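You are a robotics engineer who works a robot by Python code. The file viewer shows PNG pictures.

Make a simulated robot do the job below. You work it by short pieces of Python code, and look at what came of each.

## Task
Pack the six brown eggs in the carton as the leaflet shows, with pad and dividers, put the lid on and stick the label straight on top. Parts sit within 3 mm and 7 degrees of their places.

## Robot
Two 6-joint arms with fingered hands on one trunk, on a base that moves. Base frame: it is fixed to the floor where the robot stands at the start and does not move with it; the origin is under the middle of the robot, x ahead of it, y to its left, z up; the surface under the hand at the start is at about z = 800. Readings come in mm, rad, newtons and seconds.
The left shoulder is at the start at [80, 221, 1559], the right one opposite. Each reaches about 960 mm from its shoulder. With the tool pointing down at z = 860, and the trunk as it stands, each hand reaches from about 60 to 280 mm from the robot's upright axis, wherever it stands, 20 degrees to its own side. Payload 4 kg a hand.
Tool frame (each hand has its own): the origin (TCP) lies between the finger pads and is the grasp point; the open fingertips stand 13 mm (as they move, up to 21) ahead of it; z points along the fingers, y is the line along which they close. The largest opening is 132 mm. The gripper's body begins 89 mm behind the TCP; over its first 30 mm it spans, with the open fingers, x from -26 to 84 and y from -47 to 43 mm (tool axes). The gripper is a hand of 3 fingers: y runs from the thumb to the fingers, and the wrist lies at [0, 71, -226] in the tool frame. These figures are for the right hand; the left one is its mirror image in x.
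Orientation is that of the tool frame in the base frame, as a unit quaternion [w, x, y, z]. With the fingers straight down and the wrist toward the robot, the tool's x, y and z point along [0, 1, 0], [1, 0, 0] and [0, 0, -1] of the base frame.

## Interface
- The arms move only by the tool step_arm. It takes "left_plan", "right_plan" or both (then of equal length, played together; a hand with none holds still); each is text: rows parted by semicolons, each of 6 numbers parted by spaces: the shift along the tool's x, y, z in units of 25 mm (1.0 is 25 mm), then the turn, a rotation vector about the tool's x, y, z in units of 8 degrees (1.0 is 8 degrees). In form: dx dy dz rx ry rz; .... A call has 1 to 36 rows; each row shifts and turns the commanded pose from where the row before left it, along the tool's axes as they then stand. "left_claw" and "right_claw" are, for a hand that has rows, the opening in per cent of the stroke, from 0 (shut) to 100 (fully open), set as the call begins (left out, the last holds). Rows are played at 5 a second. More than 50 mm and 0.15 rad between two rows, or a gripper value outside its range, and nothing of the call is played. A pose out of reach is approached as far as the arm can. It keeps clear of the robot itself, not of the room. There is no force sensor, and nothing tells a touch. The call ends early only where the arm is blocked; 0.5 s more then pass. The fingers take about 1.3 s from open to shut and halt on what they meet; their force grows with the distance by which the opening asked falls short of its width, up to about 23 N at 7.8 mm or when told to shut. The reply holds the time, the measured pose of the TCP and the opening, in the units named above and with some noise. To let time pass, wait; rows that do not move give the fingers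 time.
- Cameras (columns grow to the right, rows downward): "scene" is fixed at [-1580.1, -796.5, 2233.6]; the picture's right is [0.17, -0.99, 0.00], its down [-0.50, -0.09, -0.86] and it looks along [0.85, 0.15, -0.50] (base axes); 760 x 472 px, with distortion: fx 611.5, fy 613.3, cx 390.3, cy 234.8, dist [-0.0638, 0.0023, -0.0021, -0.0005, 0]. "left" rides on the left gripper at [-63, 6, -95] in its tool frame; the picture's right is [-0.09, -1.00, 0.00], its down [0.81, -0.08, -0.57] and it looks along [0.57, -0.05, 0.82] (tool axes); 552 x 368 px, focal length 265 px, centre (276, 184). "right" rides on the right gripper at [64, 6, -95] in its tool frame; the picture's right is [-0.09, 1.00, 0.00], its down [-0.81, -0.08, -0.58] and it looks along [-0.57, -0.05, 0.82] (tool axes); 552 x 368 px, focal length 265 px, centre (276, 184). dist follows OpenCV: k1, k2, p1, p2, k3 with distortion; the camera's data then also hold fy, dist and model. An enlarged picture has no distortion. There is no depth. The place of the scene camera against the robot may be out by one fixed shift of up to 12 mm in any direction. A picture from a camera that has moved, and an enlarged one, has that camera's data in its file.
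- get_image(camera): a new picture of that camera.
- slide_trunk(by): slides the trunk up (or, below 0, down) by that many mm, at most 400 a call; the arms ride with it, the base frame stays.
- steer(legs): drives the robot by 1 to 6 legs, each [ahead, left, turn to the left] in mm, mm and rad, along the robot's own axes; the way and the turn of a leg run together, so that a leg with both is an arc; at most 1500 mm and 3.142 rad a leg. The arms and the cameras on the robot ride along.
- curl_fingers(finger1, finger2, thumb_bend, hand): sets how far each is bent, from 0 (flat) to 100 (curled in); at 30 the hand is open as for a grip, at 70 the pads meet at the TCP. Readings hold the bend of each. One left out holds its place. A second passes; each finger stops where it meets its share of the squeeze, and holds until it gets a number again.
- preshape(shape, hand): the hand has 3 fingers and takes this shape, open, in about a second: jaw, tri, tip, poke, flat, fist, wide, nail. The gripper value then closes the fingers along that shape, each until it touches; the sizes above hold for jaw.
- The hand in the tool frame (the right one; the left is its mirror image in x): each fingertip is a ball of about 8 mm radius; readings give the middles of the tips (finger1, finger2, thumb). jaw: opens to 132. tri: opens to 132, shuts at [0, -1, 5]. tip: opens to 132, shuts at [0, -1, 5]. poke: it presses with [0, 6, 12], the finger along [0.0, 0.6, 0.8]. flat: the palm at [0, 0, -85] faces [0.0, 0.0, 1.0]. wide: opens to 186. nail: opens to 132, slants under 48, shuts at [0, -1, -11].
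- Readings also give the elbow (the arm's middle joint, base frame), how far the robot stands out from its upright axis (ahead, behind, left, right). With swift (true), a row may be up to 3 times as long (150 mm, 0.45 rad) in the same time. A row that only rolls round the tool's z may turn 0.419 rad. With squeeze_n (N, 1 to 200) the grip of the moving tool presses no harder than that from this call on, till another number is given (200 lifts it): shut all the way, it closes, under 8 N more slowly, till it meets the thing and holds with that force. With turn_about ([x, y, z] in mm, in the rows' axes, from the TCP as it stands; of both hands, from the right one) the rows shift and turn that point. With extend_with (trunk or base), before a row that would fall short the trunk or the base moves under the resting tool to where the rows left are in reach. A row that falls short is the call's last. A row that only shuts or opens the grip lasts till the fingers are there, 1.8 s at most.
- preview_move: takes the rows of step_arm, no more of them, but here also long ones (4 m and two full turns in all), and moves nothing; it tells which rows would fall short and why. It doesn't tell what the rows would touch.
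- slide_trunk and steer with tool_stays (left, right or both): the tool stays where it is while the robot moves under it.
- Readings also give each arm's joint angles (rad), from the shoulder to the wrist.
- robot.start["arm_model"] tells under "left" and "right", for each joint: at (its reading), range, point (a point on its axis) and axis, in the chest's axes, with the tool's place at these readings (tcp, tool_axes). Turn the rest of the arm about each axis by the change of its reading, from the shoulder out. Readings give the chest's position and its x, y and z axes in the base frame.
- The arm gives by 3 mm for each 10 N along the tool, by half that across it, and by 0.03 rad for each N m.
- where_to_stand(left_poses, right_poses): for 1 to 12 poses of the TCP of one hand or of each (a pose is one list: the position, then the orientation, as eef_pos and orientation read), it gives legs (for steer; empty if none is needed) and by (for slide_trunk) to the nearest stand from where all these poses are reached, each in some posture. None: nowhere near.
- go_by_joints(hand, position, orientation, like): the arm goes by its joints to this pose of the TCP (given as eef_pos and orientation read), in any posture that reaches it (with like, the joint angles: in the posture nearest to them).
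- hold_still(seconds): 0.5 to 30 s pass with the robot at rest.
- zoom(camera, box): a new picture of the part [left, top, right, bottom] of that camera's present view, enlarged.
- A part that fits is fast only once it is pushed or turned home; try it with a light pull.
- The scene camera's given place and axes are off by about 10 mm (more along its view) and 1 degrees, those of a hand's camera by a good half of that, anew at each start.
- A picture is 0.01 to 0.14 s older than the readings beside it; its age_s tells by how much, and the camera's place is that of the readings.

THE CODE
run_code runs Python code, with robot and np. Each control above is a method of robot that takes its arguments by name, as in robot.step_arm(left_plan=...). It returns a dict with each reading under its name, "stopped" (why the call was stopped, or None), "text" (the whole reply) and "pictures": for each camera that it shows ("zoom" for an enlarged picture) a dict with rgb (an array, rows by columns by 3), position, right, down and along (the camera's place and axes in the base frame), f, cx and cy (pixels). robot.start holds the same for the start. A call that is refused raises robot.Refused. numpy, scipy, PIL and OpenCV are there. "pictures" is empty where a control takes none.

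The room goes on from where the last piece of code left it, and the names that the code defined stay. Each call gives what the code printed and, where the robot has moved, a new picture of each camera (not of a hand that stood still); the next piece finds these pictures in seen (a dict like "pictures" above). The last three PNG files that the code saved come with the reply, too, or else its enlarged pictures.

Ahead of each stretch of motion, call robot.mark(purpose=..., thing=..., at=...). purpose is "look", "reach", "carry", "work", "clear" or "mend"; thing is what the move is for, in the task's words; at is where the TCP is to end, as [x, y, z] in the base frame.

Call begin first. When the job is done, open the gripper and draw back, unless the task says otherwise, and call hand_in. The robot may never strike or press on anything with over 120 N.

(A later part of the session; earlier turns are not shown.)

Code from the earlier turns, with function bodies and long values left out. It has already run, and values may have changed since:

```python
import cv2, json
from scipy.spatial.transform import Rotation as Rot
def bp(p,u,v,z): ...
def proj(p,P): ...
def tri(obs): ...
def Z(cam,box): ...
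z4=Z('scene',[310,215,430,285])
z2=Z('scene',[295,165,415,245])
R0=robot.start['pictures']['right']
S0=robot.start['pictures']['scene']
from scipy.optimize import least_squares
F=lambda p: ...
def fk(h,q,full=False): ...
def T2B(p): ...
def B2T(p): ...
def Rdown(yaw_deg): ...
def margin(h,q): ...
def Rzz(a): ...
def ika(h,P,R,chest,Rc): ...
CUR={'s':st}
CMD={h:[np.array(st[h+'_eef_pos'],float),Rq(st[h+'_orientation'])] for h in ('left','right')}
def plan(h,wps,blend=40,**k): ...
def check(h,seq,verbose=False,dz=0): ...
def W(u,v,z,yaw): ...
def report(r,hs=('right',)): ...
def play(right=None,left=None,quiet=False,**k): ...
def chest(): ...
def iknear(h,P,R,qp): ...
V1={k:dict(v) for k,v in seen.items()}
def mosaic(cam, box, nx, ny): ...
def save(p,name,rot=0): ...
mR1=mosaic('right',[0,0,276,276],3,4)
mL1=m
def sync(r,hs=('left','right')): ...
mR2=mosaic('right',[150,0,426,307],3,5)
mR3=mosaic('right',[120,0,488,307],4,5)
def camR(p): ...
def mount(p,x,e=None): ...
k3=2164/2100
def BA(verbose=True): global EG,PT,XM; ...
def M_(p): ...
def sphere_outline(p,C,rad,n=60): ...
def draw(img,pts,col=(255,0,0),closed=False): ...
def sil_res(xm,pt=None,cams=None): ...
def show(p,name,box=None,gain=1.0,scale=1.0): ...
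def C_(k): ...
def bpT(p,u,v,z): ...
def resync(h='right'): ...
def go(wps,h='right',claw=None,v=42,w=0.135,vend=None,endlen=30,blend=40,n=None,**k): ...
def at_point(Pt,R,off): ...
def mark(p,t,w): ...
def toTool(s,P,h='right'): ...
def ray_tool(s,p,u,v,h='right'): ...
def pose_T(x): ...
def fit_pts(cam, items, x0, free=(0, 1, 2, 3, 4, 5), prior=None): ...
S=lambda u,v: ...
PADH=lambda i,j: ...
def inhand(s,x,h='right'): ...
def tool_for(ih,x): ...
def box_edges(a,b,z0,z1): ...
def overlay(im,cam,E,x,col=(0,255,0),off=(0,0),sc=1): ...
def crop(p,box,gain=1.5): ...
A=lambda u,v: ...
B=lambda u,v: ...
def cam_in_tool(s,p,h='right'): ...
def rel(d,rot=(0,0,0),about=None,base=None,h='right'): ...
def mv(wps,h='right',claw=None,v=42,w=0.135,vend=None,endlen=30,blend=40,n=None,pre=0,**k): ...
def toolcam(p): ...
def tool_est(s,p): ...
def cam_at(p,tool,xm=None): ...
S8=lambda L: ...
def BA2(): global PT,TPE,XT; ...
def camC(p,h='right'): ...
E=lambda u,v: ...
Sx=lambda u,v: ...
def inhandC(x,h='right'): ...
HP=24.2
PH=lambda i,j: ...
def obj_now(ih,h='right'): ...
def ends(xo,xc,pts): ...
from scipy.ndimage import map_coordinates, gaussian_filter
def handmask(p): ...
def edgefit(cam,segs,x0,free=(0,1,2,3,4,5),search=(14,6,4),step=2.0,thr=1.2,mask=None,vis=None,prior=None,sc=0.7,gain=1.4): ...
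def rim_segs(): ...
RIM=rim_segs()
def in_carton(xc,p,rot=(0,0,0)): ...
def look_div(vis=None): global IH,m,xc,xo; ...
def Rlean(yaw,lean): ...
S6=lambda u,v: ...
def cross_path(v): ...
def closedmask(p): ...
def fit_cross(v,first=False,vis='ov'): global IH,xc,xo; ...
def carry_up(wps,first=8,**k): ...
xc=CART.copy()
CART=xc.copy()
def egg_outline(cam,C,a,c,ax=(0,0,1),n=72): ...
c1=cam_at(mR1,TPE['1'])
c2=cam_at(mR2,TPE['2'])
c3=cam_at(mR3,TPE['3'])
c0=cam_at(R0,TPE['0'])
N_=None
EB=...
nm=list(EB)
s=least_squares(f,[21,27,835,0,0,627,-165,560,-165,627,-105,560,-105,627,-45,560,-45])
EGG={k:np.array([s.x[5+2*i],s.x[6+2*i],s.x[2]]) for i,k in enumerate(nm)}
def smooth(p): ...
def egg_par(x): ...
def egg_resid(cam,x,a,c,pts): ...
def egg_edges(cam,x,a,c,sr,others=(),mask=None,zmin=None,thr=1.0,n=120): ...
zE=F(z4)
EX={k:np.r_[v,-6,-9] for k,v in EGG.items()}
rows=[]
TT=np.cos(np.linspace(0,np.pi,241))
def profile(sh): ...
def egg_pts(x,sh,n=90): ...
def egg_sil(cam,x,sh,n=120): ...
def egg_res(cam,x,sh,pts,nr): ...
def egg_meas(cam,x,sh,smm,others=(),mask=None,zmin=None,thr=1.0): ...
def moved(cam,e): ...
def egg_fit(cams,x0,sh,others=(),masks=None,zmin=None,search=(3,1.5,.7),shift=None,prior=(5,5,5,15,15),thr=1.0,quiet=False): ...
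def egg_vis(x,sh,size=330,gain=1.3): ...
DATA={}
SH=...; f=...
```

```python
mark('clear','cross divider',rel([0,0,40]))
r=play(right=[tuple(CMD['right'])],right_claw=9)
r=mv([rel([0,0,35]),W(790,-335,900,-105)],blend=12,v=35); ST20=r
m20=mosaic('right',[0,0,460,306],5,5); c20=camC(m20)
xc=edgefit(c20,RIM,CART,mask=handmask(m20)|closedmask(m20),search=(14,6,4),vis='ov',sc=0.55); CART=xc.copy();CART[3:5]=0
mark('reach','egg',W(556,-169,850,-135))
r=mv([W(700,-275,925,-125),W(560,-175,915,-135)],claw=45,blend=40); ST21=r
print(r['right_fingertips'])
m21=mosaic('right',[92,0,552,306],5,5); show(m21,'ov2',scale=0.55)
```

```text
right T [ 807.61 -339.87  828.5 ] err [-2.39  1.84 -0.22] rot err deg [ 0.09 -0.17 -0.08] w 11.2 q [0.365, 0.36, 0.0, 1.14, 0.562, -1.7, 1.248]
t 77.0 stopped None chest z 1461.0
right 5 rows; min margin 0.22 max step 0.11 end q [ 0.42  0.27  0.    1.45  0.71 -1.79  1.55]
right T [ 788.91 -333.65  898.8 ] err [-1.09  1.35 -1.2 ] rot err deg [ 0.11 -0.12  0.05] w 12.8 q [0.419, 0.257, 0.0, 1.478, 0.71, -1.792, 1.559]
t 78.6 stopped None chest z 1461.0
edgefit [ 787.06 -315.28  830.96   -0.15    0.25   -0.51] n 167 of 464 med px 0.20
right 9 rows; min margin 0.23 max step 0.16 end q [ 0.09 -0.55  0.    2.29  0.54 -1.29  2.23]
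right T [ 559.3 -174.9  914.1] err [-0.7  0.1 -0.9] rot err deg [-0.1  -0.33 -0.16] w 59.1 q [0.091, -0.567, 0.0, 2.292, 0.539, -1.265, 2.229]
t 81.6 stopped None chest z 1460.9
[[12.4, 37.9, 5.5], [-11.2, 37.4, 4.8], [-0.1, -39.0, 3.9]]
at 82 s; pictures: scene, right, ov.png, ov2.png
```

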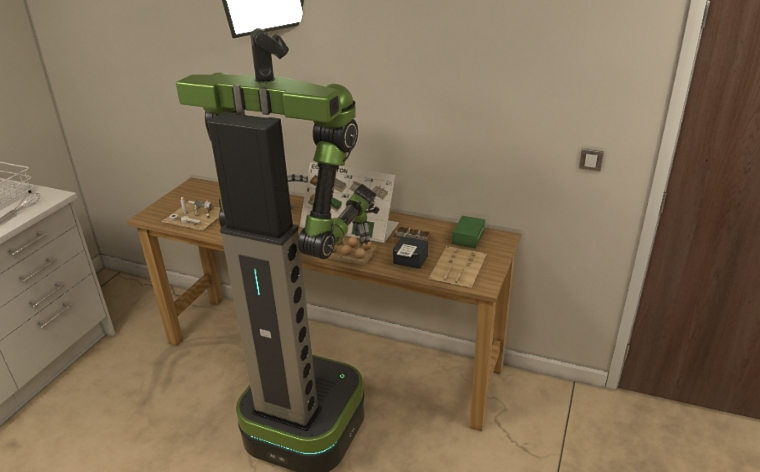

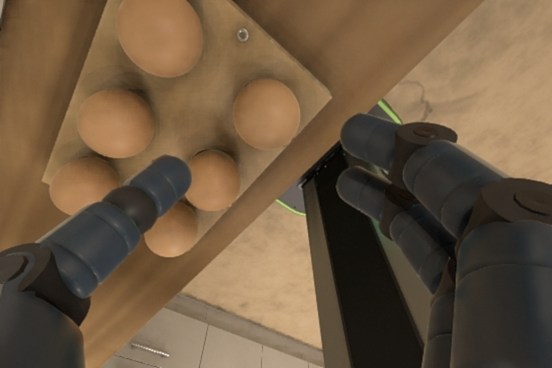

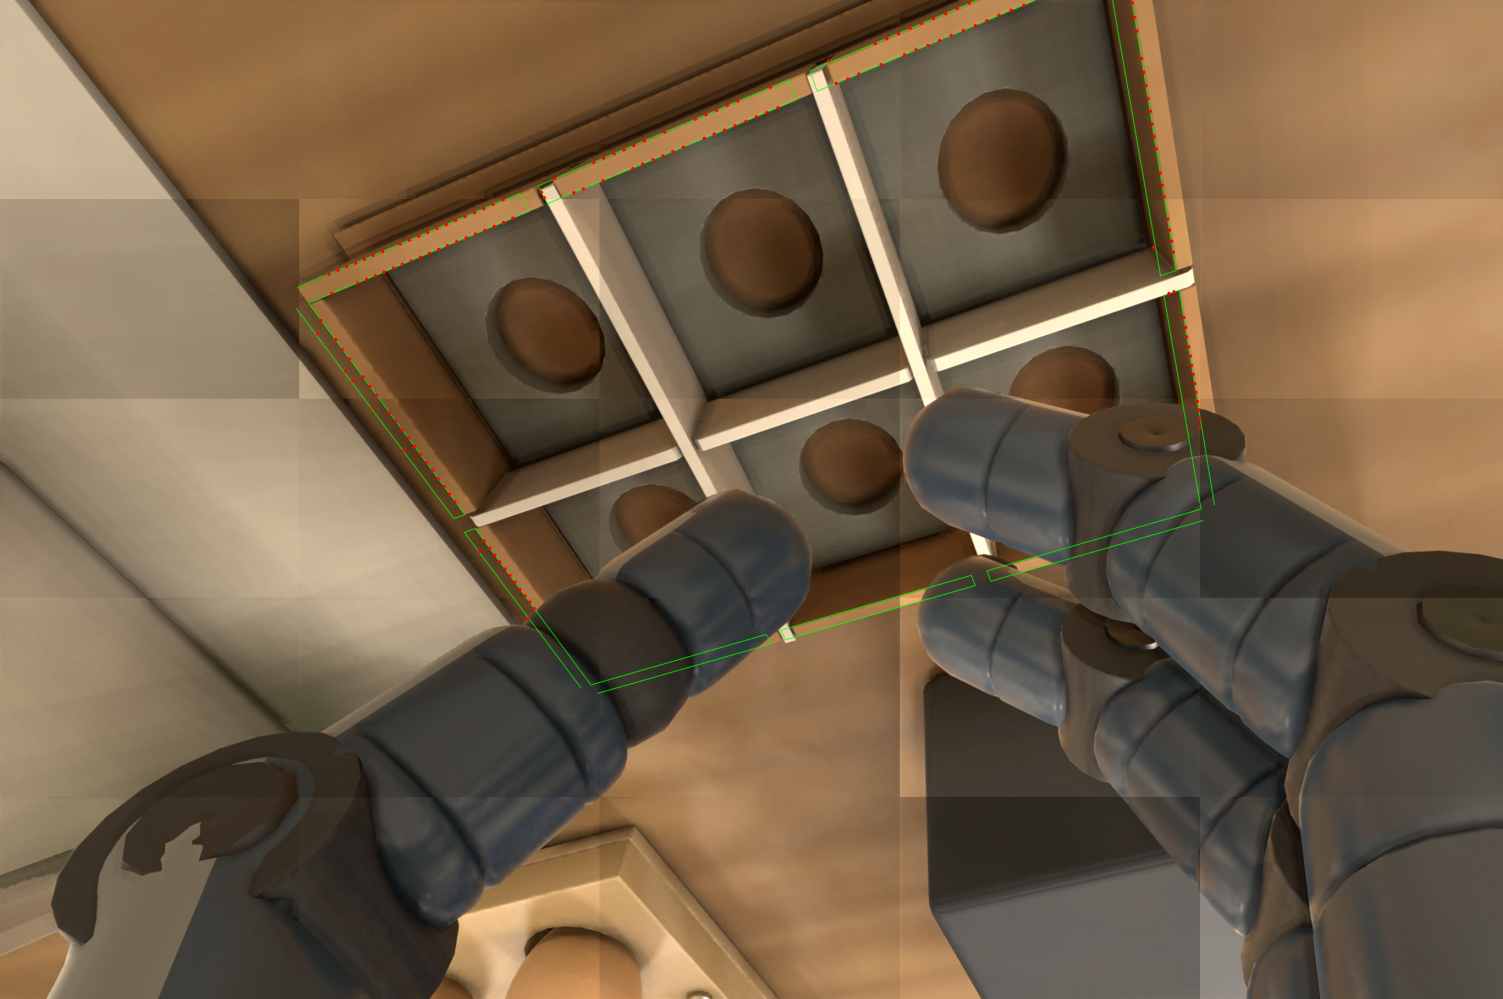

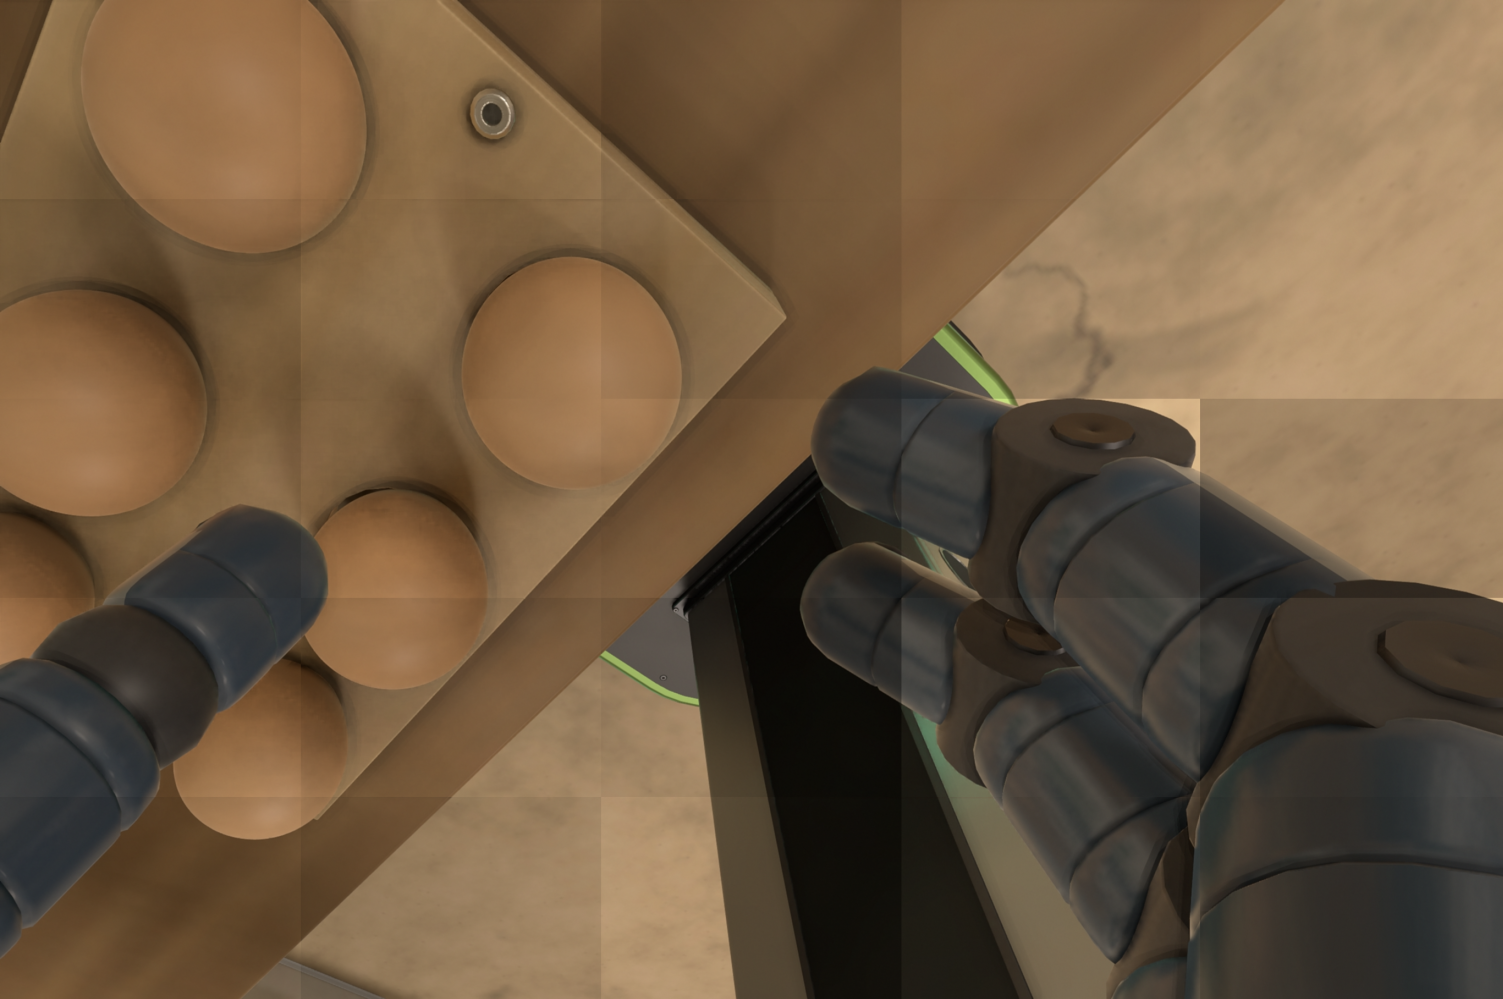

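```python
def cart_fit(cam,x0,mask,vis=None,sc=.5):
    import io,contextlib
    best=None
    for du,dv in [(0,0),(0,-2.8),(0,2.8),(2.8,0),(-2.8,0)]:
        with contextlib.redirect_stdout(io.StringIO()) as o: x=edgefit(cam,RIM,np.array(x0)+[du,dv,0,0,0,0],mask=mask,search=(12,5,3),prior=[9,9,1.5,.3,.3,3],step=3)
        n=int(o.getvalue().split(' n ')[1].split()[0])
        if best is None or n>best[0]: best=(n,x)
    return edgefit(cam,RIM,best[1],mask=mask,search=(4,3),vis=vis,sc=sc)
xc=cart_fit(c20,CART,handmask(m20),'ov'); CART=xc.copy();CART[3:5]=0
c21=camC(m21); hm21=handmask(m21)
def profile(sh,TT=TT):
    a,c,k,k2=sh; t0=k/(1+2*k*k); g=lambda t:np.sqrt(1-t**2)*(1+k*t+k2*t**2)
    return a*g(TT)/g(t0),c*(TT-t0)
for it_ in range(3):
    for k in nm:
        EX[k]=egg_fit([c1,c2,c3,zE,c21],EX[k],SH,others=[EX[j] for j in nm if j!=k],masks=[None]*4+[hm21],zmin=823,shift=[.5,.5,.5,2,.7],search=(2,.8),quiet=it_<2); DATA[k]=(egg_fit.cams,egg_fit.E)
    def f(y): return np.concatenate([egg_res(cm,y[4+5*i:9+5*i],y[:4],*q)/.12 for i,k in enumerate(nm) for cm,q in zip(*DATA[k]) if len(q[0])]+[[y[3]/.02]])
    so=least_squares(f,np.r_[SH,np.ravel([EX[k] for k in nm])],loss='soft_l1',x_scale='jac');SH=so.x[:4]
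    for i,k in enumerate(nm): EX[k]=so.x[4+5*i:9+5*i]
    print(SH,'top,bottom',profile(SH)[1][[0,-1]],so.cost)
print(EX)
```

```text
edgefit [ 787.04 -318.11  831.09   -0.12    0.17   -0.51] n 206 of 464 med px 0.21
[20.91 27.05  0.16  0.02] top,bottom [ 22.91 -31.19] 649.0966966230318
[20.88 28.2   0.23  0.01] top,bottom [ 22.36 -34.04] 542.3168236474155
egg [ 628.61 -169.66  839.67   -5.34   -5.9 ] sd [0.53 0.3  0.22 0.3  0.44] n [85, 50, 46, 75, 79] med [0.04, 0.03, 0.02, 0.04, 0.04] shift [-2.14 -0.06 -2.24  0.18 -2.25  0.07  0.68 -0.38 -0.11 -0.19]
egg [ 556.81 -170.7   840.01   -4.53   -6.39] sd [0.52 0.34 0.26 0.3  0.46] n [77, 70, 55, 60, 72] med [0.04, 0.05, 0.03, 0.05, 0.1] shift [-0.27  0.03 -0.38 -0.01 -0.39  0.03  0.3   0.29  1.27  0.68]
egg [ 629.42 -103.86  839.33   -5.6    -5.46] sd [1.18 0.52 0.35 0.33 0.43] n [63, 53, 9, 62, 58] med [0.03, 0.03, 0.05, 0.08, 0.02] shift [-3.58  0.07 -3.89  0.38 -4.   -0.12  0.46 -0.86 -2.   -0.8 ]
egg [ 561.49 -100.98  836.15   -3.67   -5.96] sd [0.7  0.7  0.49 1.2  0.91] n [12, 12, 4, 48, 19] med [0.29, 0.08, 0.02, 0.04, 0.19] shift [ 0.37 -0.3   0.99  0.25 -0.42 -0.06 -1.65  0.19 -0.56 -0.14]
egg [625.29 -38.57 838.98  -5.49  -6.45] sd [0.51 0.59 0.42 0.36 0.86] n [75, 72, 0, 57, 8] med [0.03, 0.04, None, 0.08, 0.05] shift [ 0.08  0.32 -0.53  0.01  0.    0.   -1.26  1.21  1.13 -0.5 ]
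egg [556.55 -40.32 839.88  -4.12  -5.24] sd [0.65 0.44 0.32 0.44 0.57] n [73, 75, 0, 53, 66] med [0.03, 0.04, None, 0.06, 0.02] shift [-1.47  0.15 -1.69  0.12 -0.   -0.    0.21  0.15  0.05 -0.45]
[20.85 29.03  0.27 -0.  ] top,bottom [ 22.11 -35.96] 443.406110639123
{'fr': array([ 628.59, -169.7 ,  839.85,   -5.41,   -5.39]), 'nr': array([ 556.79, -170.74,  840.22,   -4.63,   -5.96]), 'fm': array([ 629.4 , -103.88,  839.49,   -5.65,   -4.92]), 'nm': array([ 561.51, -101.  ,  836.33,   -3.62,   -5.54]), 'fl': array([625.27, -38.62, 839.18,  -5.52,  -5.64]), 'nl': array([556.53, -40.35, 840.08,  -4.17,  -4.98])}
at 82 s; pictures: ov.png
```

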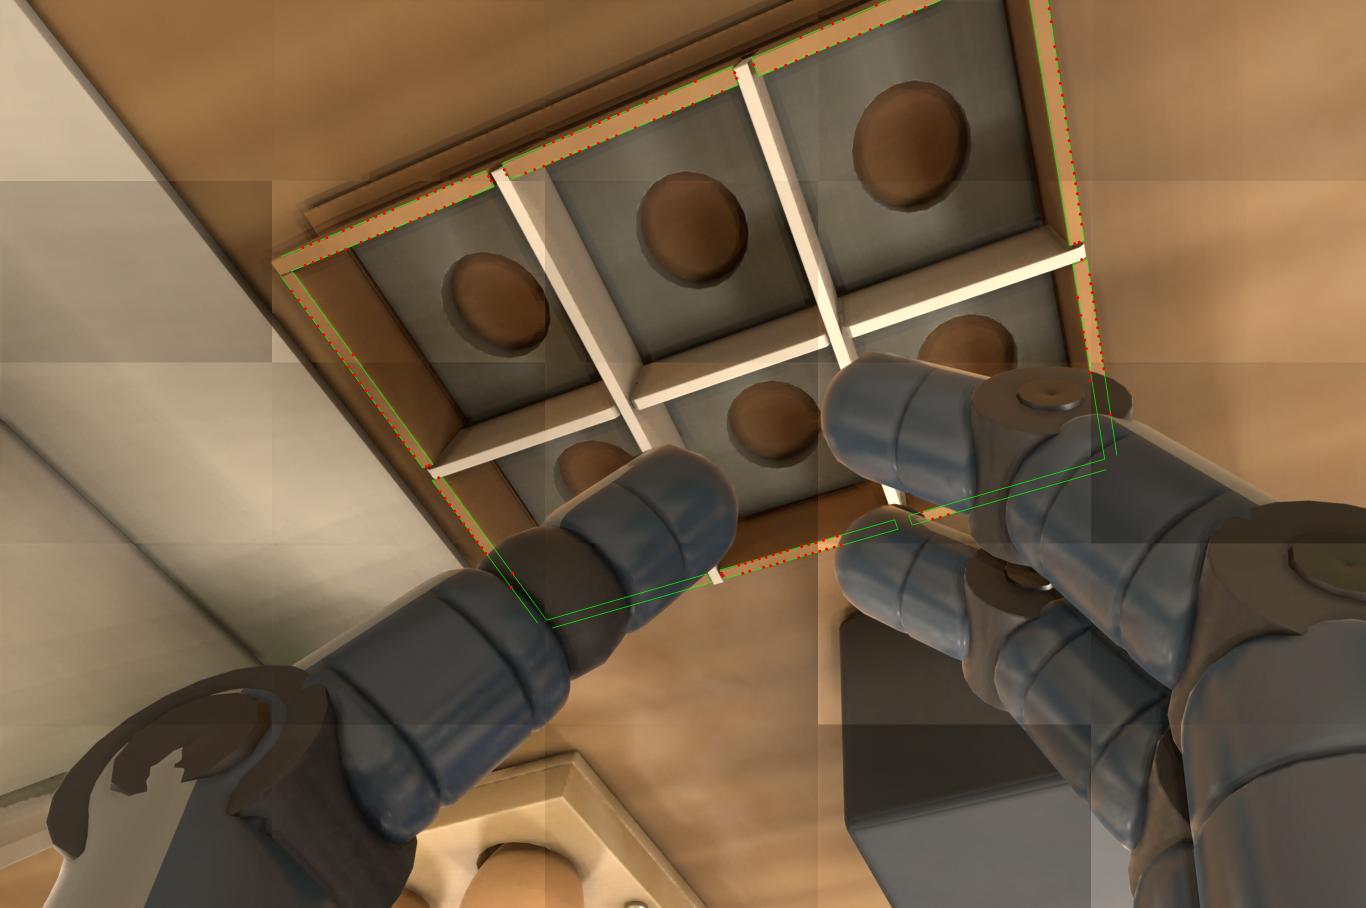

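```python
SH=np.array([20.9,27.3,0.18,0.])
E0={'fr':(626.4,-169.6),'nr':(556.4,-170.5),'fm':(625.8,-104.6),'nm':(555.8,-105.5),'fl':(625.1,-39.8),'nl':(555.1,-40.6)}
for k in nm: EX[k]=np.r_[E0[k],839.7,-5,-6]
for k in nm:
    EX[k]=egg_fit([c1,c2,c3,zE],EX[k],SH,others=[EX[j] for j in nm if j!=k],zmin=828,shift=[.2,.2,.2,2],search=(1.5,.8))
ENOW={}
for k in ('nr','fr','fm','nm','nl'):
    ENOW[k]=egg_fit([c21],EX[k]+[2,1,0.8,0,0],SH,others=[EX[j]+[2,1,0.8,0,0] for j in nm if j!=k and j[1]=='r' and k[1]!='r'],masks=[hm21],search=(4,2,.8),prior=(5,5,.5,.7,.7)); print(k,ENOW[k]-EX[k])
for k in nm:
    for y in (-135,-120,-150):
        q=iknear('right',T2B([*EX[k][:2],851]),Rdown(y),np.array(CUR['s']['right_joint angles'])); print(k,y,q,'%.2f'%margin('right',q),B2T(chest()[0]+chest()[1]@fk('right',q,True)[2][3]).round())
```

```text
egg [ 626.42 -169.59  839.36   -5.74   -6.16] sd [0.17 0.26 0.23 0.4  0.88] n [80, 50, 41, 72] med [0.04, 0.04, 0.02, 0.05] shift [ 0.17  0.1  -0.07  0.   -0.08 -0.07 -0.23  0.89]
egg [ 556.12 -169.94  839.21   -5.11   -6.27] sd [0.21 0.32 0.27 0.48 0.9 ] n [72, 57, 47, 53] med [0.05, 0.04, 0.02, 0.05] shift [ 0.43  0.18 -0.03  0.01 -0.1  -0.13 -0.63  1.09]
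egg [ 625.64 -103.85  838.76   -6.03   -5.31] sd [0.23 0.41 0.33 0.53 0.81] n [58, 49, 6, 64] med [0.04, 0.03, 0.05, 0.06] shift [ 0.4   0.15 -0.17 -0.06 -0.01 -0.03 -1.09  1.41]
egg [ 555.21 -104.43  838.88   -5.45   -4.89] sd [0.22 0.46 0.35 0.52 1.46] n [55, 45, 8, 55] med [0.03, 0.05, 0.06, 0.04] shift [ 0.64  0.25 -0.02  0.01 -0.09 -0.22 -1.36  1.53]
egg [625.28 -39.12 839.13  -5.95  -7.84] sd [0.25 0.54 0.39 0.53 0.84] n [67, 67, 0, 59] med [0.04, 0.05, None, 0.06] shift [ 0.06  0.11 -0.41 -0.1   0.    0.   -0.77  1.13]
egg [555.09 -39.38 838.89  -4.72  -4.94] sd [0.22 0.6  0.43 0.48 1.28] n [77, 70, 0, 47] med [0.05, 0.07, None, 0.05] shift [ 0.04  0.16 -0.56 -0.13  0.   -0.   -1.21  1.5 ]
egg [ 558.45 -170.65  840.27   -4.52   -3.4 ] sd [0.05 0.06 0.18 0.74 0.71] n [115] med [0.05] shift [-0. -0.]
nr [ 2.32 -0.71  1.06  0.59  2.87]
egg [ 628.43 -169.67  839.96   -5.82   -6.21] sd [0.03 0.07 0.18 0.68 0.65] n [82] med [0.04] shift [-0.  0.]
fr [ 2.01 -0.09  0.61 -0.08 -0.04]
egg [ 627.51 -104.49  839.49   -6.72   -4.07] sd [0.03 0.15 0.2  0.48 0.43] n [82] med [0.02] shift [-0.  0.]
fm [ 1.87 -0.64  0.73 -0.69  1.24]
egg [ 557.41 -105.4   840.13   -5.19   -3.52] sd [0.07 0.15 0.19 0.37 0.39] n [97] med [0.03] shift [-0. -0.]
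nm [ 2.2  -0.97  1.25  0.27  1.37]
egg [556.39 -40.3  840.35  -1.77  -8.29] sd [0.13 0.44 0.33 0.79 0.71] n [81] med [0.05] shift [-0. -0.]
nl [ 1.31 -0.92  1.46  2.95 -3.35]
fr -135 [ 0.06 -0.36  0.    1.98  0.55 -1.17  2.2 ] 0.59 [ 233. -202. 1097.]
fr -120 [ 0.1  -0.32  0.    1.95  0.64 -1.35  1.95] 0.62 [ 249. -199. 1093.]
fr -150 [-0.   -0.39  0.    2.    0.38 -1.02  2.52] 0.48 [ 222. -208. 1100.]
nr -135 [ 0.08 -0.55  0.    2.1   0.57 -1.12  2.14] 0.47 [ 166. -194. 1122.]
nr -120 [ 0.13 -0.51  0.    2.07  0.66 -1.32  1.88] 0.49 [ 182. -188. 1115.]
nr -150 [-0.   -0.58  0.    2.11  0.4  -0.94  2.49] 0.45 [ 155. -208. 1127.]
fm -135 [-0.21 -0.35  0.    1.97  0.42 -1.05  2.46] 0.54 [ 240. -226. 1096.]
fm -120 [-0.15 -0.31  0.    1.95  0.56 -1.21  2.16] 0.62 [ 251. -219. 1093.]
fm -150 [-0.27 -0.37  0.    1.99  0.19 -0.95  2.84] 0.16 [ 234. -234. 1098.]
nm -135 [-0.28 -0.53  0.    2.09  0.39 -0.96  2.52] 0.48 [ 178. -252. 1119.]
nm -120 [-0.21 -0.5   0.    2.07  0.56 -1.13  2.18] 0.49 [ 185. -238. 1114.]
nm -150 [-0.38 -0.55  0.    2.1   0.12 -0.86  2.96] 0.05 [ 178. -268. 1122.]
fl -135 [-0.44 -0.29  0.    1.93  0.26 -0.99  2.73] 0.27 [ 265. -238. 1091.]
fl -120 [-0.38 -0.27  0.    1.91  0.46 -1.1   2.39] 0.62 [ 271. -231. 1090.]
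fl -150 [-0.51 -0.3   0.    1.94  0.01 -0.94  3.13] -0.12 [ 264. -244. 1092.]
nl -135 [-0.58 -0.46  0.    2.05  0.16 -0.91  2.89] 0.12 [ 220. -280. 1108.]
nl -120 [-0.5  -0.44  0.    2.03  0.4  -1.01  2.49] 0.51 [ 220. -268. 1106.]
nl -150 [-0.67 -0.46  0.    2.05 -0.12 -0.9  -2.95] 0.05 [ 226. -289. 1108.]
at 82 s; pictures: none, as the robot has not moved
```

```python
EOFF=np.array([0,0.65,9.6])
def align(ax,yaw):   # hand whose -z lies along ax
    ax=np.array(ax,float);ax/=np.linalg.norm(ax);v=np.cross([0,0,1],ax);s_=np.linalg.norm(v)
    return (Rot.from_rotvec(v/s_*np.arcsin(s_)).as_matrix() if s_>1e-9 else np.eye(3))@Rdown(yaw)
def egg_grip(x,yaw,up=0):
    C,ax=egg_par(np.array(x,float));R=align(ax,yaw);return (C-R@EOFF-R[:,2]*up,R)
xe=np.array([558.4,-170.7,840.1,-5.2,-5.6])
r=mv([egg_grip(xe,-135,35),egg_grip(xe,-135)],v=25,blend=12,vend=10,endlen=10)
m=mosaic('right',[184,62,368,306],2,4); c=camC(m)
xe2=egg_fit([c],xe,SH,masks=[handmask(m)],search=(3,1.5,.7),prior=(5,5,.7,1,1),zmin=826); show(egg_vis(xe2,SH,600),'ov')
```

```text
right 6 rows; min margin 0.31 max step 0.14 end q [ 0.23 -0.59  0.    2.08  0.77 -1.11  1.92]
right T [ 554.7  -174.81  892.7 ] err [-3.29 -3.63 43.  ] rot err deg [-1.59  1.35 -0.12] w 59.1 q [0.204, -0.613, 0.0, 2.227, 0.693, -1.199, 2.039]
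t 82.5 stopped None chest z 1460.9
egg [ 558.26 -171.55  841.74   -5.99   -5.7 ] sd [0.09 0.15 0.22 1.13 0.92] n [40] med [0.16] shift [ 0. -0.]
at 82 s; pictures: scene, right, ov.png
```

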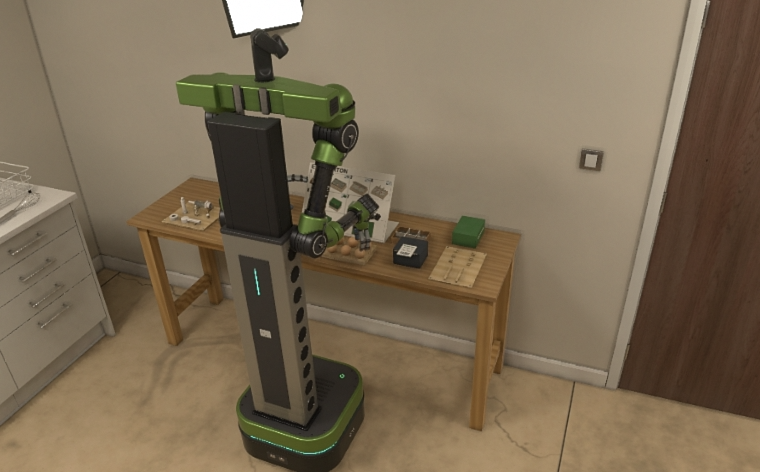

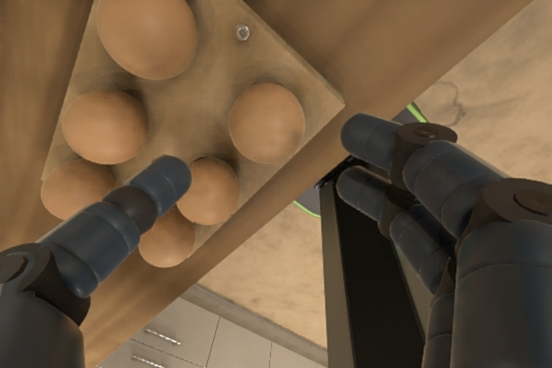

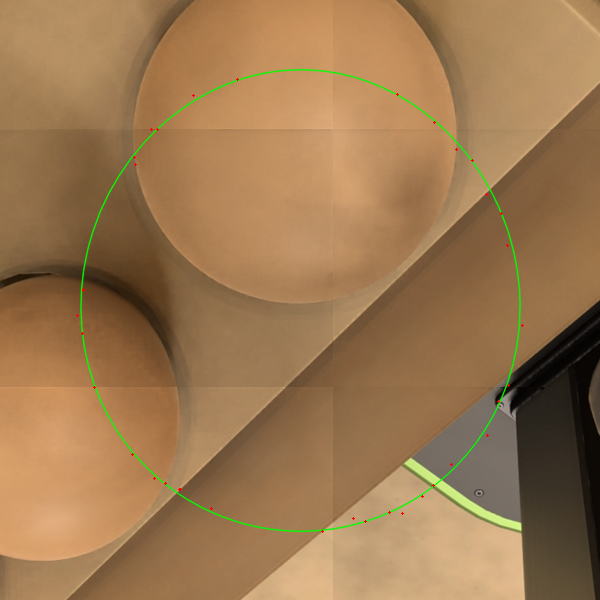

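```python
print(r['text']); print([ (B2T(p)) for p,_ in plan('right',[egg_grip(xe,-135)])][:2])
```

```text
time_s: 82.5
left_eef_pos: [685.1, 33.3, 1010.4]
left_orientation: [0.494, 0.856, 0.132, 0.075]
left_gripper_width: 131.7
left_shape: jaw
left_bend: [30.0, 30.0, 30.0]
left_fingertips: [[-12.3, 73.8, 5.4], [11.9, 74.0, 5.3], [-0.5, -74.5, 4.3]]
left_joint angles: [0.279, -0.271, 0.0, 2.231, 0.356, -1.864, -1.23]
left_elbow: [306.2, 159.7, 1092.1]
right_eef_pos: [509.2, -281.0, 892.7]
right_orientation: [-0.043, 0.88, -0.473, 0.022]
right_gripper_width: 59.1
right_shape: jaw
right_bend: [52.0, 52.0, 52.0]
right_fingertips: [[12.4, 37.9, 5.5], [-11.2, 37.4, 4.8], [-0.1, -39.0, 3.9]]
right_joint angles: [0.204, -0.613, 0.0, 2.227, 0.693, -1.199, 2.039]
right_elbow: [115.1, -198.1, 1133.4]
right hand out of reach, approached as far as the arm can: row 2 (row 2: the arm would meet the robot's body; short by 3.0 mm and 0.017 rad)
right joints allow a turn about the tool's z of: [0.524, 0.0]
trunk travel left (down, up): [-711.0, 129.0]
robot x, y, heading: [250.3, -38.3, -0.195]
stands out: [456.0, 290.0, 350.0, 318.0]
chest position: [250.7, -37.5, 1460.9]
chest axes: [[0.9811, -0.1937, -0.0004], [0.1937, 0.9811, -0.0002], [0.0005, 0.0002, 1.0]]
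[array([ 557.99, -171.18,  849.7 ])]
at 82 s; pictures: none, as the robot has not moved
```

```python
for Ur in (178,):
    for p,R in [(egg_grip(xe,-135)),(egg_grip(np.r_[557,-40,840,-5,-6],-120)),W(811,-366,848,-135),W(811,-270,848,-160),W(811,-366,925,-135)]:
        q=ika('right',p,R,T2B([Ur+1,12,1461]),chest()[1])[0]; print(q,'%.2f'%margin('right',q),(fk('right',q,True)[2][3]).round())
mark('mend','egg',np.array(r['right_eef_pos']))
r=robot.steer(legs=[[-75,0,0]],tool_stays='right'); print(r['text'][:60],r['stopped']); sync(r)
m=mosaic('right',[0,0,368,306],4,5); CMD['right']=list(tool_est(r,m)); report(r,('right','left')); print('robot',B2T([*r['robot x, y, heading'][:2],0]),r['robot x, y, heading'][2])
c=camC(m); hm=handmask(m)
for k in ('nr','fr','fm','nm'):
    ENOW[k]=egg_fit([c],EX[k]+[1,0,0.5,0,0],SH,others=[EX[j] for j in nm if j!=k and j[1]=='r' and k[1]!='r'],masks=[hm],search=(4,2,.8),prior=(5,5,.7,.5,.5)); print(k,ENOW[k]-EX[k])
```

```text
[ 0.15 -0.39  0.    1.96  0.72 -1.13  2.04] 0.60 [ -30. -203. -361.]
[-0.32 -0.32  0.    1.91  0.61 -0.99  2.23] 0.65 [  -3. -246. -367.]
[ 0.39  0.5   0.    0.96  0.68 -1.23  1.8 ] 0.78 [ 271. -301. -311.]
[ 0.18  0.32  0.    1.22  0.41 -0.96  2.48] 0.52 [ 229. -248. -342.]
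[ 0.4   0.47  0.    1.23  0.64 -1.42  1.96] 0.58 [ 263. -298. -316.]
time_s: 84.8
left_eef_pos: [611.7, 47.8, 1009.0]
left_orient None
right T [ 556.3 -175.2  891.2] err [0.66 0.3  0.78] rot err deg [-0.01 -0.02  0.  ] w 59.1 q [0.136, -0.398, 0.0, 2.105, 0.644, -1.229, 2.157]
left T [ 590.18  167.76 1009.  ] err [0. 0. 0.] rot err deg [0. 0. 0.] w 131.7 q [0.279, -0.271, 0.0, 2.231, 0.356, -1.864, -1.23]
t 84.8 stopped None chest z 1461.0
robot [178.78  11.87   0.  ] -0.194
egg [ 558.2  -170.51  838.38   -5.03   -2.57] sd [0.04 0.06 0.13 0.39 0.59] n [118] med [0.04] shift [-0.  0.]
nr [ 2.08 -0.57 -0.83  0.08  3.7 ]
egg [ 628.14 -169.89  838.82   -5.89   -6.28] sd [0.05 0.1  0.19 0.54 0.5 ] n [75] med [0.03] shift [-0.  0.]
fr [ 1.73 -0.3  -0.53 -0.15 -0.12]
egg [ 627.39 -104.86  838.5    -6.6    -5.12] sd [0.04 0.12 0.12 0.38 0.39] n [115] med [0.05] shift [-0.  0.]
fm [ 1.75 -1.   -0.26 -0.57  0.19]
egg [ 557.51 -105.67  838.62   -5.45   -4.82] sd [0.06 0.16 0.16 0.31 0.38] n [87] med [0.04] shift [-0.  0.]
nm [ 2.3  -1.24 -0.26  0.01  0.06]
at 85 s; pictures: scene, left, 887_zoom.png, 888_zoom.png, 889_zoom.png
```

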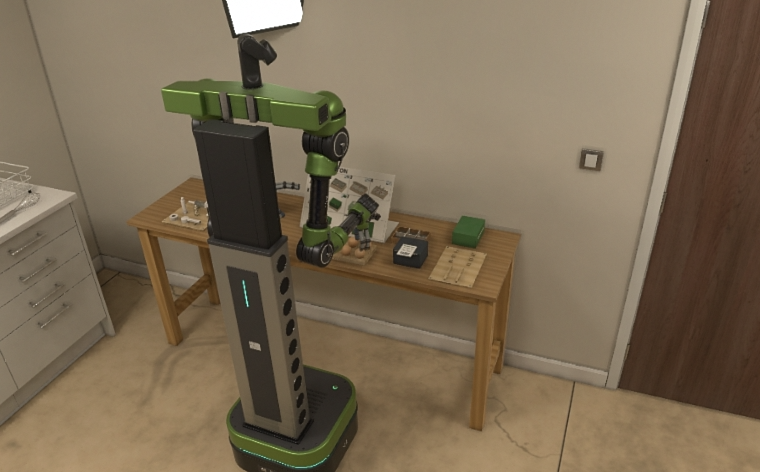

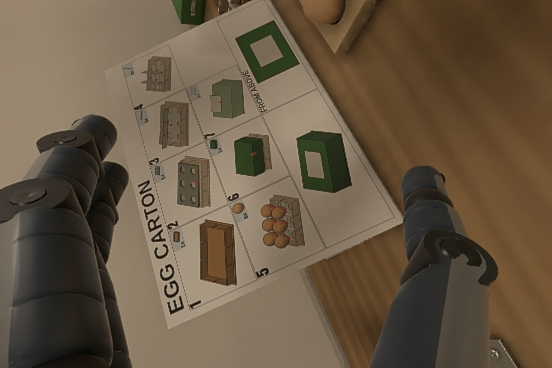

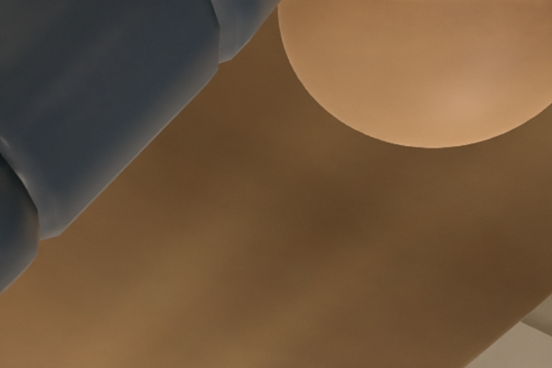

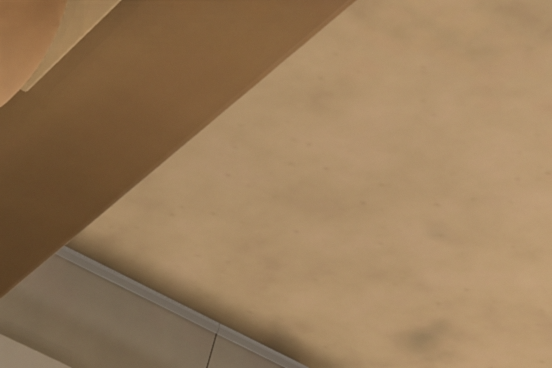

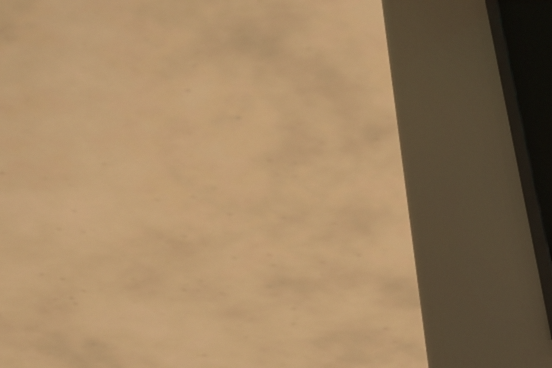

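```python
_play=play
def play(right=None,left=None,**k):
    r=_play(right=right,left=left,**k)
    bad=[l for l in r['text'].split('\n') if 'reach' in l or 'block' in l or 'short' in l]
    if bad or r['stopped']: raise RuntimeError(str(bad)+str(r['stopped']))
    return r
xe=np.array([558.2,-170.6,838.5,-5.1,-4.6])
mark('reach','egg',egg_grip(xe,-135))
r=mv([egg_grip(xe,-135,25),egg_grip(xe,-135)],v=20,blend=10,vend=10,endlen=10)
m=mosaic('right',[184,62,368,306],2,4); c=camC(m)
xe2=egg_fit([c],xe,SH,masks=[handmask(m)],search=(3,1.5,.7),prior=(5,5,.7,1,1),zmin=826); show(egg_vis(xe2,SH,600),'ov')
```

```text
right 5 rows; min margin 0.49 max step 0.04 end q [ 0.14 -0.39  0.    1.96  0.7  -1.11  2.05]
right T [ 558.14 -170.65  848.5 ] err [0.34 0.26 0.39] rot err deg [-0.09  0.15 -0.17] w 59.1 q [0.129, -0.401, 0.0, 1.976, 0.693, -1.103, 2.061]
t 86.3 stopped None chest z 1461.0
egg [ 558.22 -170.15  838.87   -5.29   -3.08] sd [0.04 0.06 0.09 0.45 0.59] n [107] med [0.04] shift [ 0. -0.]
at 86 s; pictures: scene, right, ov.png
```

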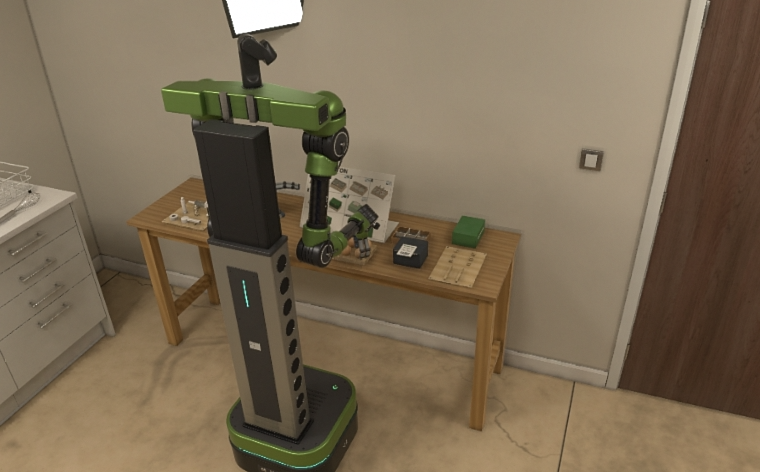

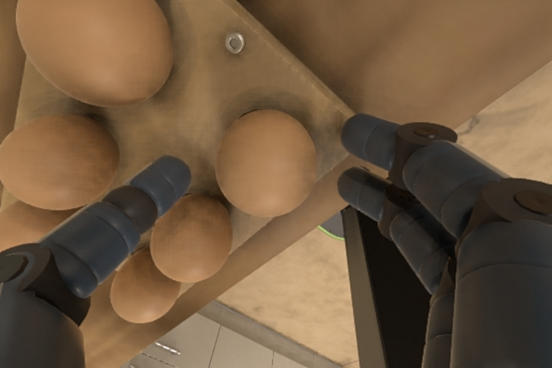

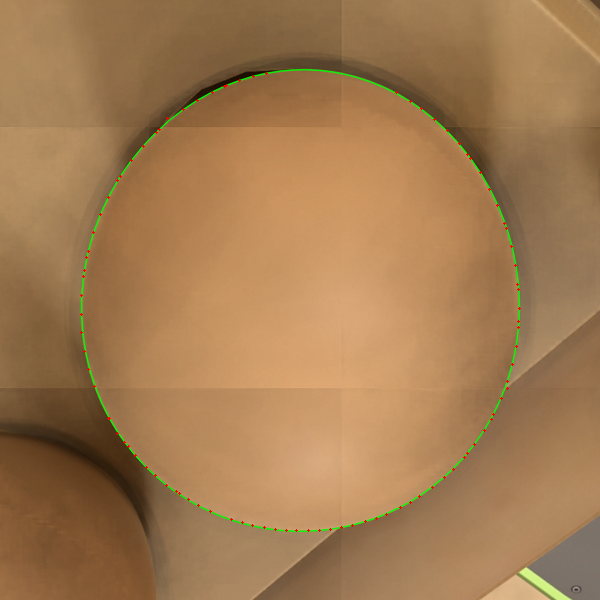

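```python
r=play(right=[tuple(CMD['right'])],right_claw=0,squeeze_n=6); print(r['right_fingertips'])
xe=np.r_[xe2[:3],-5.2,-4.0]
def egg_ih(x):
    C,ax=egg_par(x);P,R=CMD['right'];return R.T@(C-P),R.T@ax/np.linalg.norm(ax)
def egg_now(ih):
    P,R=CMD['right'];ax=B2T(R@ih[1]);return np.r_[B2T(P+R@ih[0]),np.degrees(np.arctan(ax[:2]/ax[2]))]
def egg_tool(ih,C,yaw):
    R=Rdown(yaw);ax=R@ih[1];v=np.cross(ax,[0,0,1]);s_=np.linalg.norm(v);R=Rot.from_rotvec(v/max(s_,1e-9)*np.arcsin(s_)).as_matrix()@R
    return (T2B(C)-R@ih[0],R)
EH=egg_ih(xe)
def cell(i,j,dz=0): return in_carton(CART,[HP*i,2*HP*j,dz])[:3]
mark('carry','egg',egg_tool(EH,cell(1,1,6),-160))
s=carry_up([rel([0,0,30]),egg_tool(EH,[590,-200,905],-138)],first=8,v=30,blend=15); check('right',s)
r=play(right=s); print(r['right_fingertips'])
m=mosaic('right',[184,62,368,306],2,4); c=camC(m)
def scene_zoom(P,half=32):
    u,v=proj(F({k:v for k,v in S0.items() if k!='dist'}),P); return Z('scene',[int(u-half*1.6),int(v-half),int(u+half*1.6),int(v+half)])
zs=scene_zoom(T2B(egg_now(EH)[:3]),25); save(zs,'zs')
xe=egg_fit([c],egg_now(EH),SH,masks=[handmask(m)],search=(3,1.5,.7),prior=(5,5,2,3,3)); show(egg_vis(xe,SH,600),'ov')
```

```text
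right T [ 558.24 -170.63  848.5 ] err [0.43 0.28 0.39] rot err deg [-0.09  0.15 -0.17] w 34.1 q [0.129, -0.401, 0.0, 1.976, 0.693, -1.103, 2.061]
t 87.9 stopped None chest z 1460.9
[[12.2, 24.8, 5.2], [-11.8, 25.8, 4.6], [-0.5, -26.3, 3.8]]
right 6 rows; min margin 0.49 max step 0.08 end q [ 0.15 -0.24  0.    2.07  0.54 -1.37  2.28]
right T [ 589.58 -199.6   913.9 ] err [-0.83  0.54 -0.37] rot err deg [0.16 0.04 0.07] w 33.4 q [0.148, -0.257, 0.0, 2.089, 0.541, -1.37, 2.285]
t 89.7 stopped None chest z 1461.0
[[12.2, 24.8, 5.2], [-11.8, 25.8, 4.6], [-0.3, -25.9, 4.0]]
egg [ 589.33 -200.32  904.99   -0.94    0.05] sd [0.05 0.07 0.11 0.56 0.48] n [104] med [0.03] shift [-0. -0.]
at 90 s; pictures: scene, right, zs.png, ov.png
```

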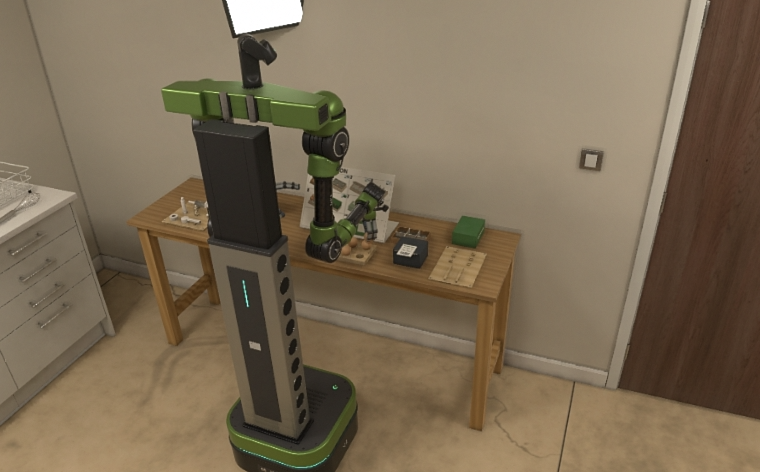

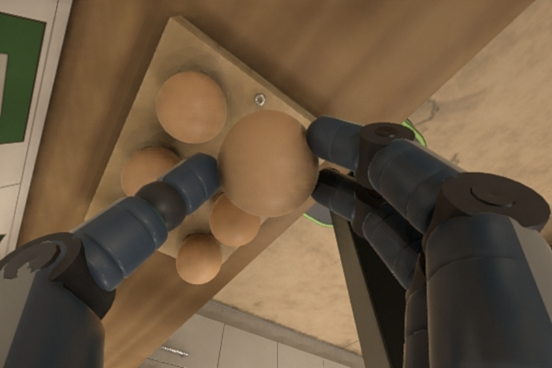

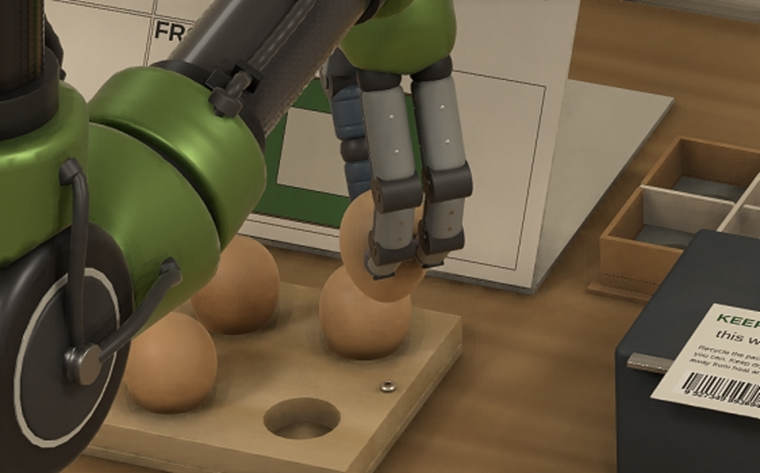

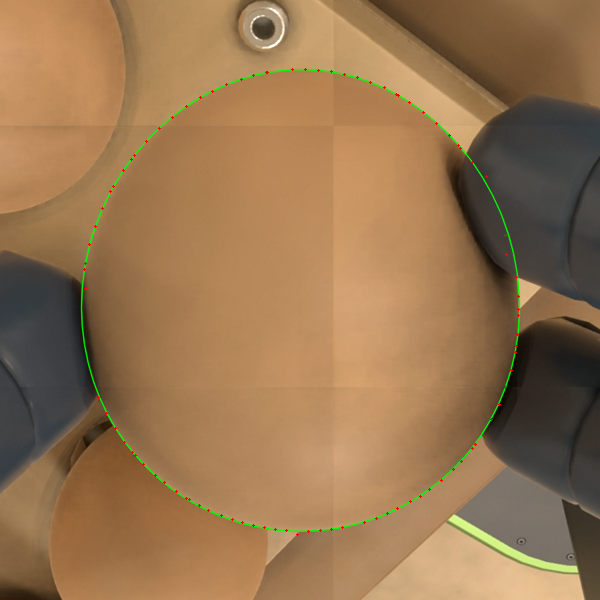

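```python
EH=egg_ih(xe); CART[2]-=1.2
SEAT=6.2
c_=cell(1,1); 
s=plan('right',[egg_tool(EH,[680,-280,912],-150),egg_tool(EH,[c_[0]-10,c_[1]-22,890],-160),egg_tool(EH,cell(1,1,42)+[0,-8,0],-160),egg_tool(EH,cell(1,1,36),-160),egg_tool(EH,cell(1,1,SEAT+14),-160)],blend=14,v=36,vend=9,endlen=15); check('right',s)
r=play(right=s)
def egg_mask(cam,x,grow=14):
    k=np.zeros(cam['rgb'].shape[:2],np.uint8); cv2.fillPoly(k,[egg_sil(cam,x,SH)[0].astype(np.int32)],1); return cv2.dilate(k,np.ones((2*grow+1,)*2,np.uint8))>0
PLACED={}
def look_egg(i,j,vis='ov'):
    global m,c,xe,xc,EH,CART
    m=mosaic('right',[46,0,506,368],5,6); c=camC(m); hm=handmask(m)
    xe=egg_fit([c],egg_now(EH),SH,masks=[hm],search=(2,1,.6),prior=(5,5,2,3,3)); EH=egg_ih(xe)
    mk=hm|egg_mask(c,xe)
    for y in PLACED.values(): mk|=egg_mask(c,y,25)
    xc=cart_fit(c,CART,mk); CART=xc.copy();CART[3:5]=0
    print('egg - seat',xe[:3]-cell(i,j,SEAT))
    im=crop(m,(0,0,3000,3000),1.5); overlay(im,c,RIM,xc); draw(im,egg_sil(c,xe,SH)[0],(255,0,0),True); show(im,vis,scale=.45)
look_egg(1,1)
zs=scene_zoom(T2B(cell(0,0,30)),28); save(zs,'zs')
```

```text
right 12 rows; min margin 0.49 max step 0.14 end q [ 0.19  0.34  0.    1.24  0.41 -1.    2.5 ]
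right T [ 813.46 -268.71  860.5 ] err [0.57 1.51 1.15] rot err deg [ 0.03  0.18 -0.16] w 33.3 q [0.18, 0.319, 0.0, 1.278, 0.4, -1.016, 2.517]
t 93.5 stopped None chest z 1461.9
egg [ 812.02 -269.78  849.78    1.15   -0.19] sd [0.03 0.09 0.11 0.56 0.53] n [98] med [0.03] shift [0. 0.]
edgefit [ 787.78 -321.35  831.02   -0.      1.38   -0.06] n 44 of 464 med px 0.14
egg - seat [-0.01  3.2  12.56]
at 93 s; pictures: scene, right, ov.png, zs.png
```

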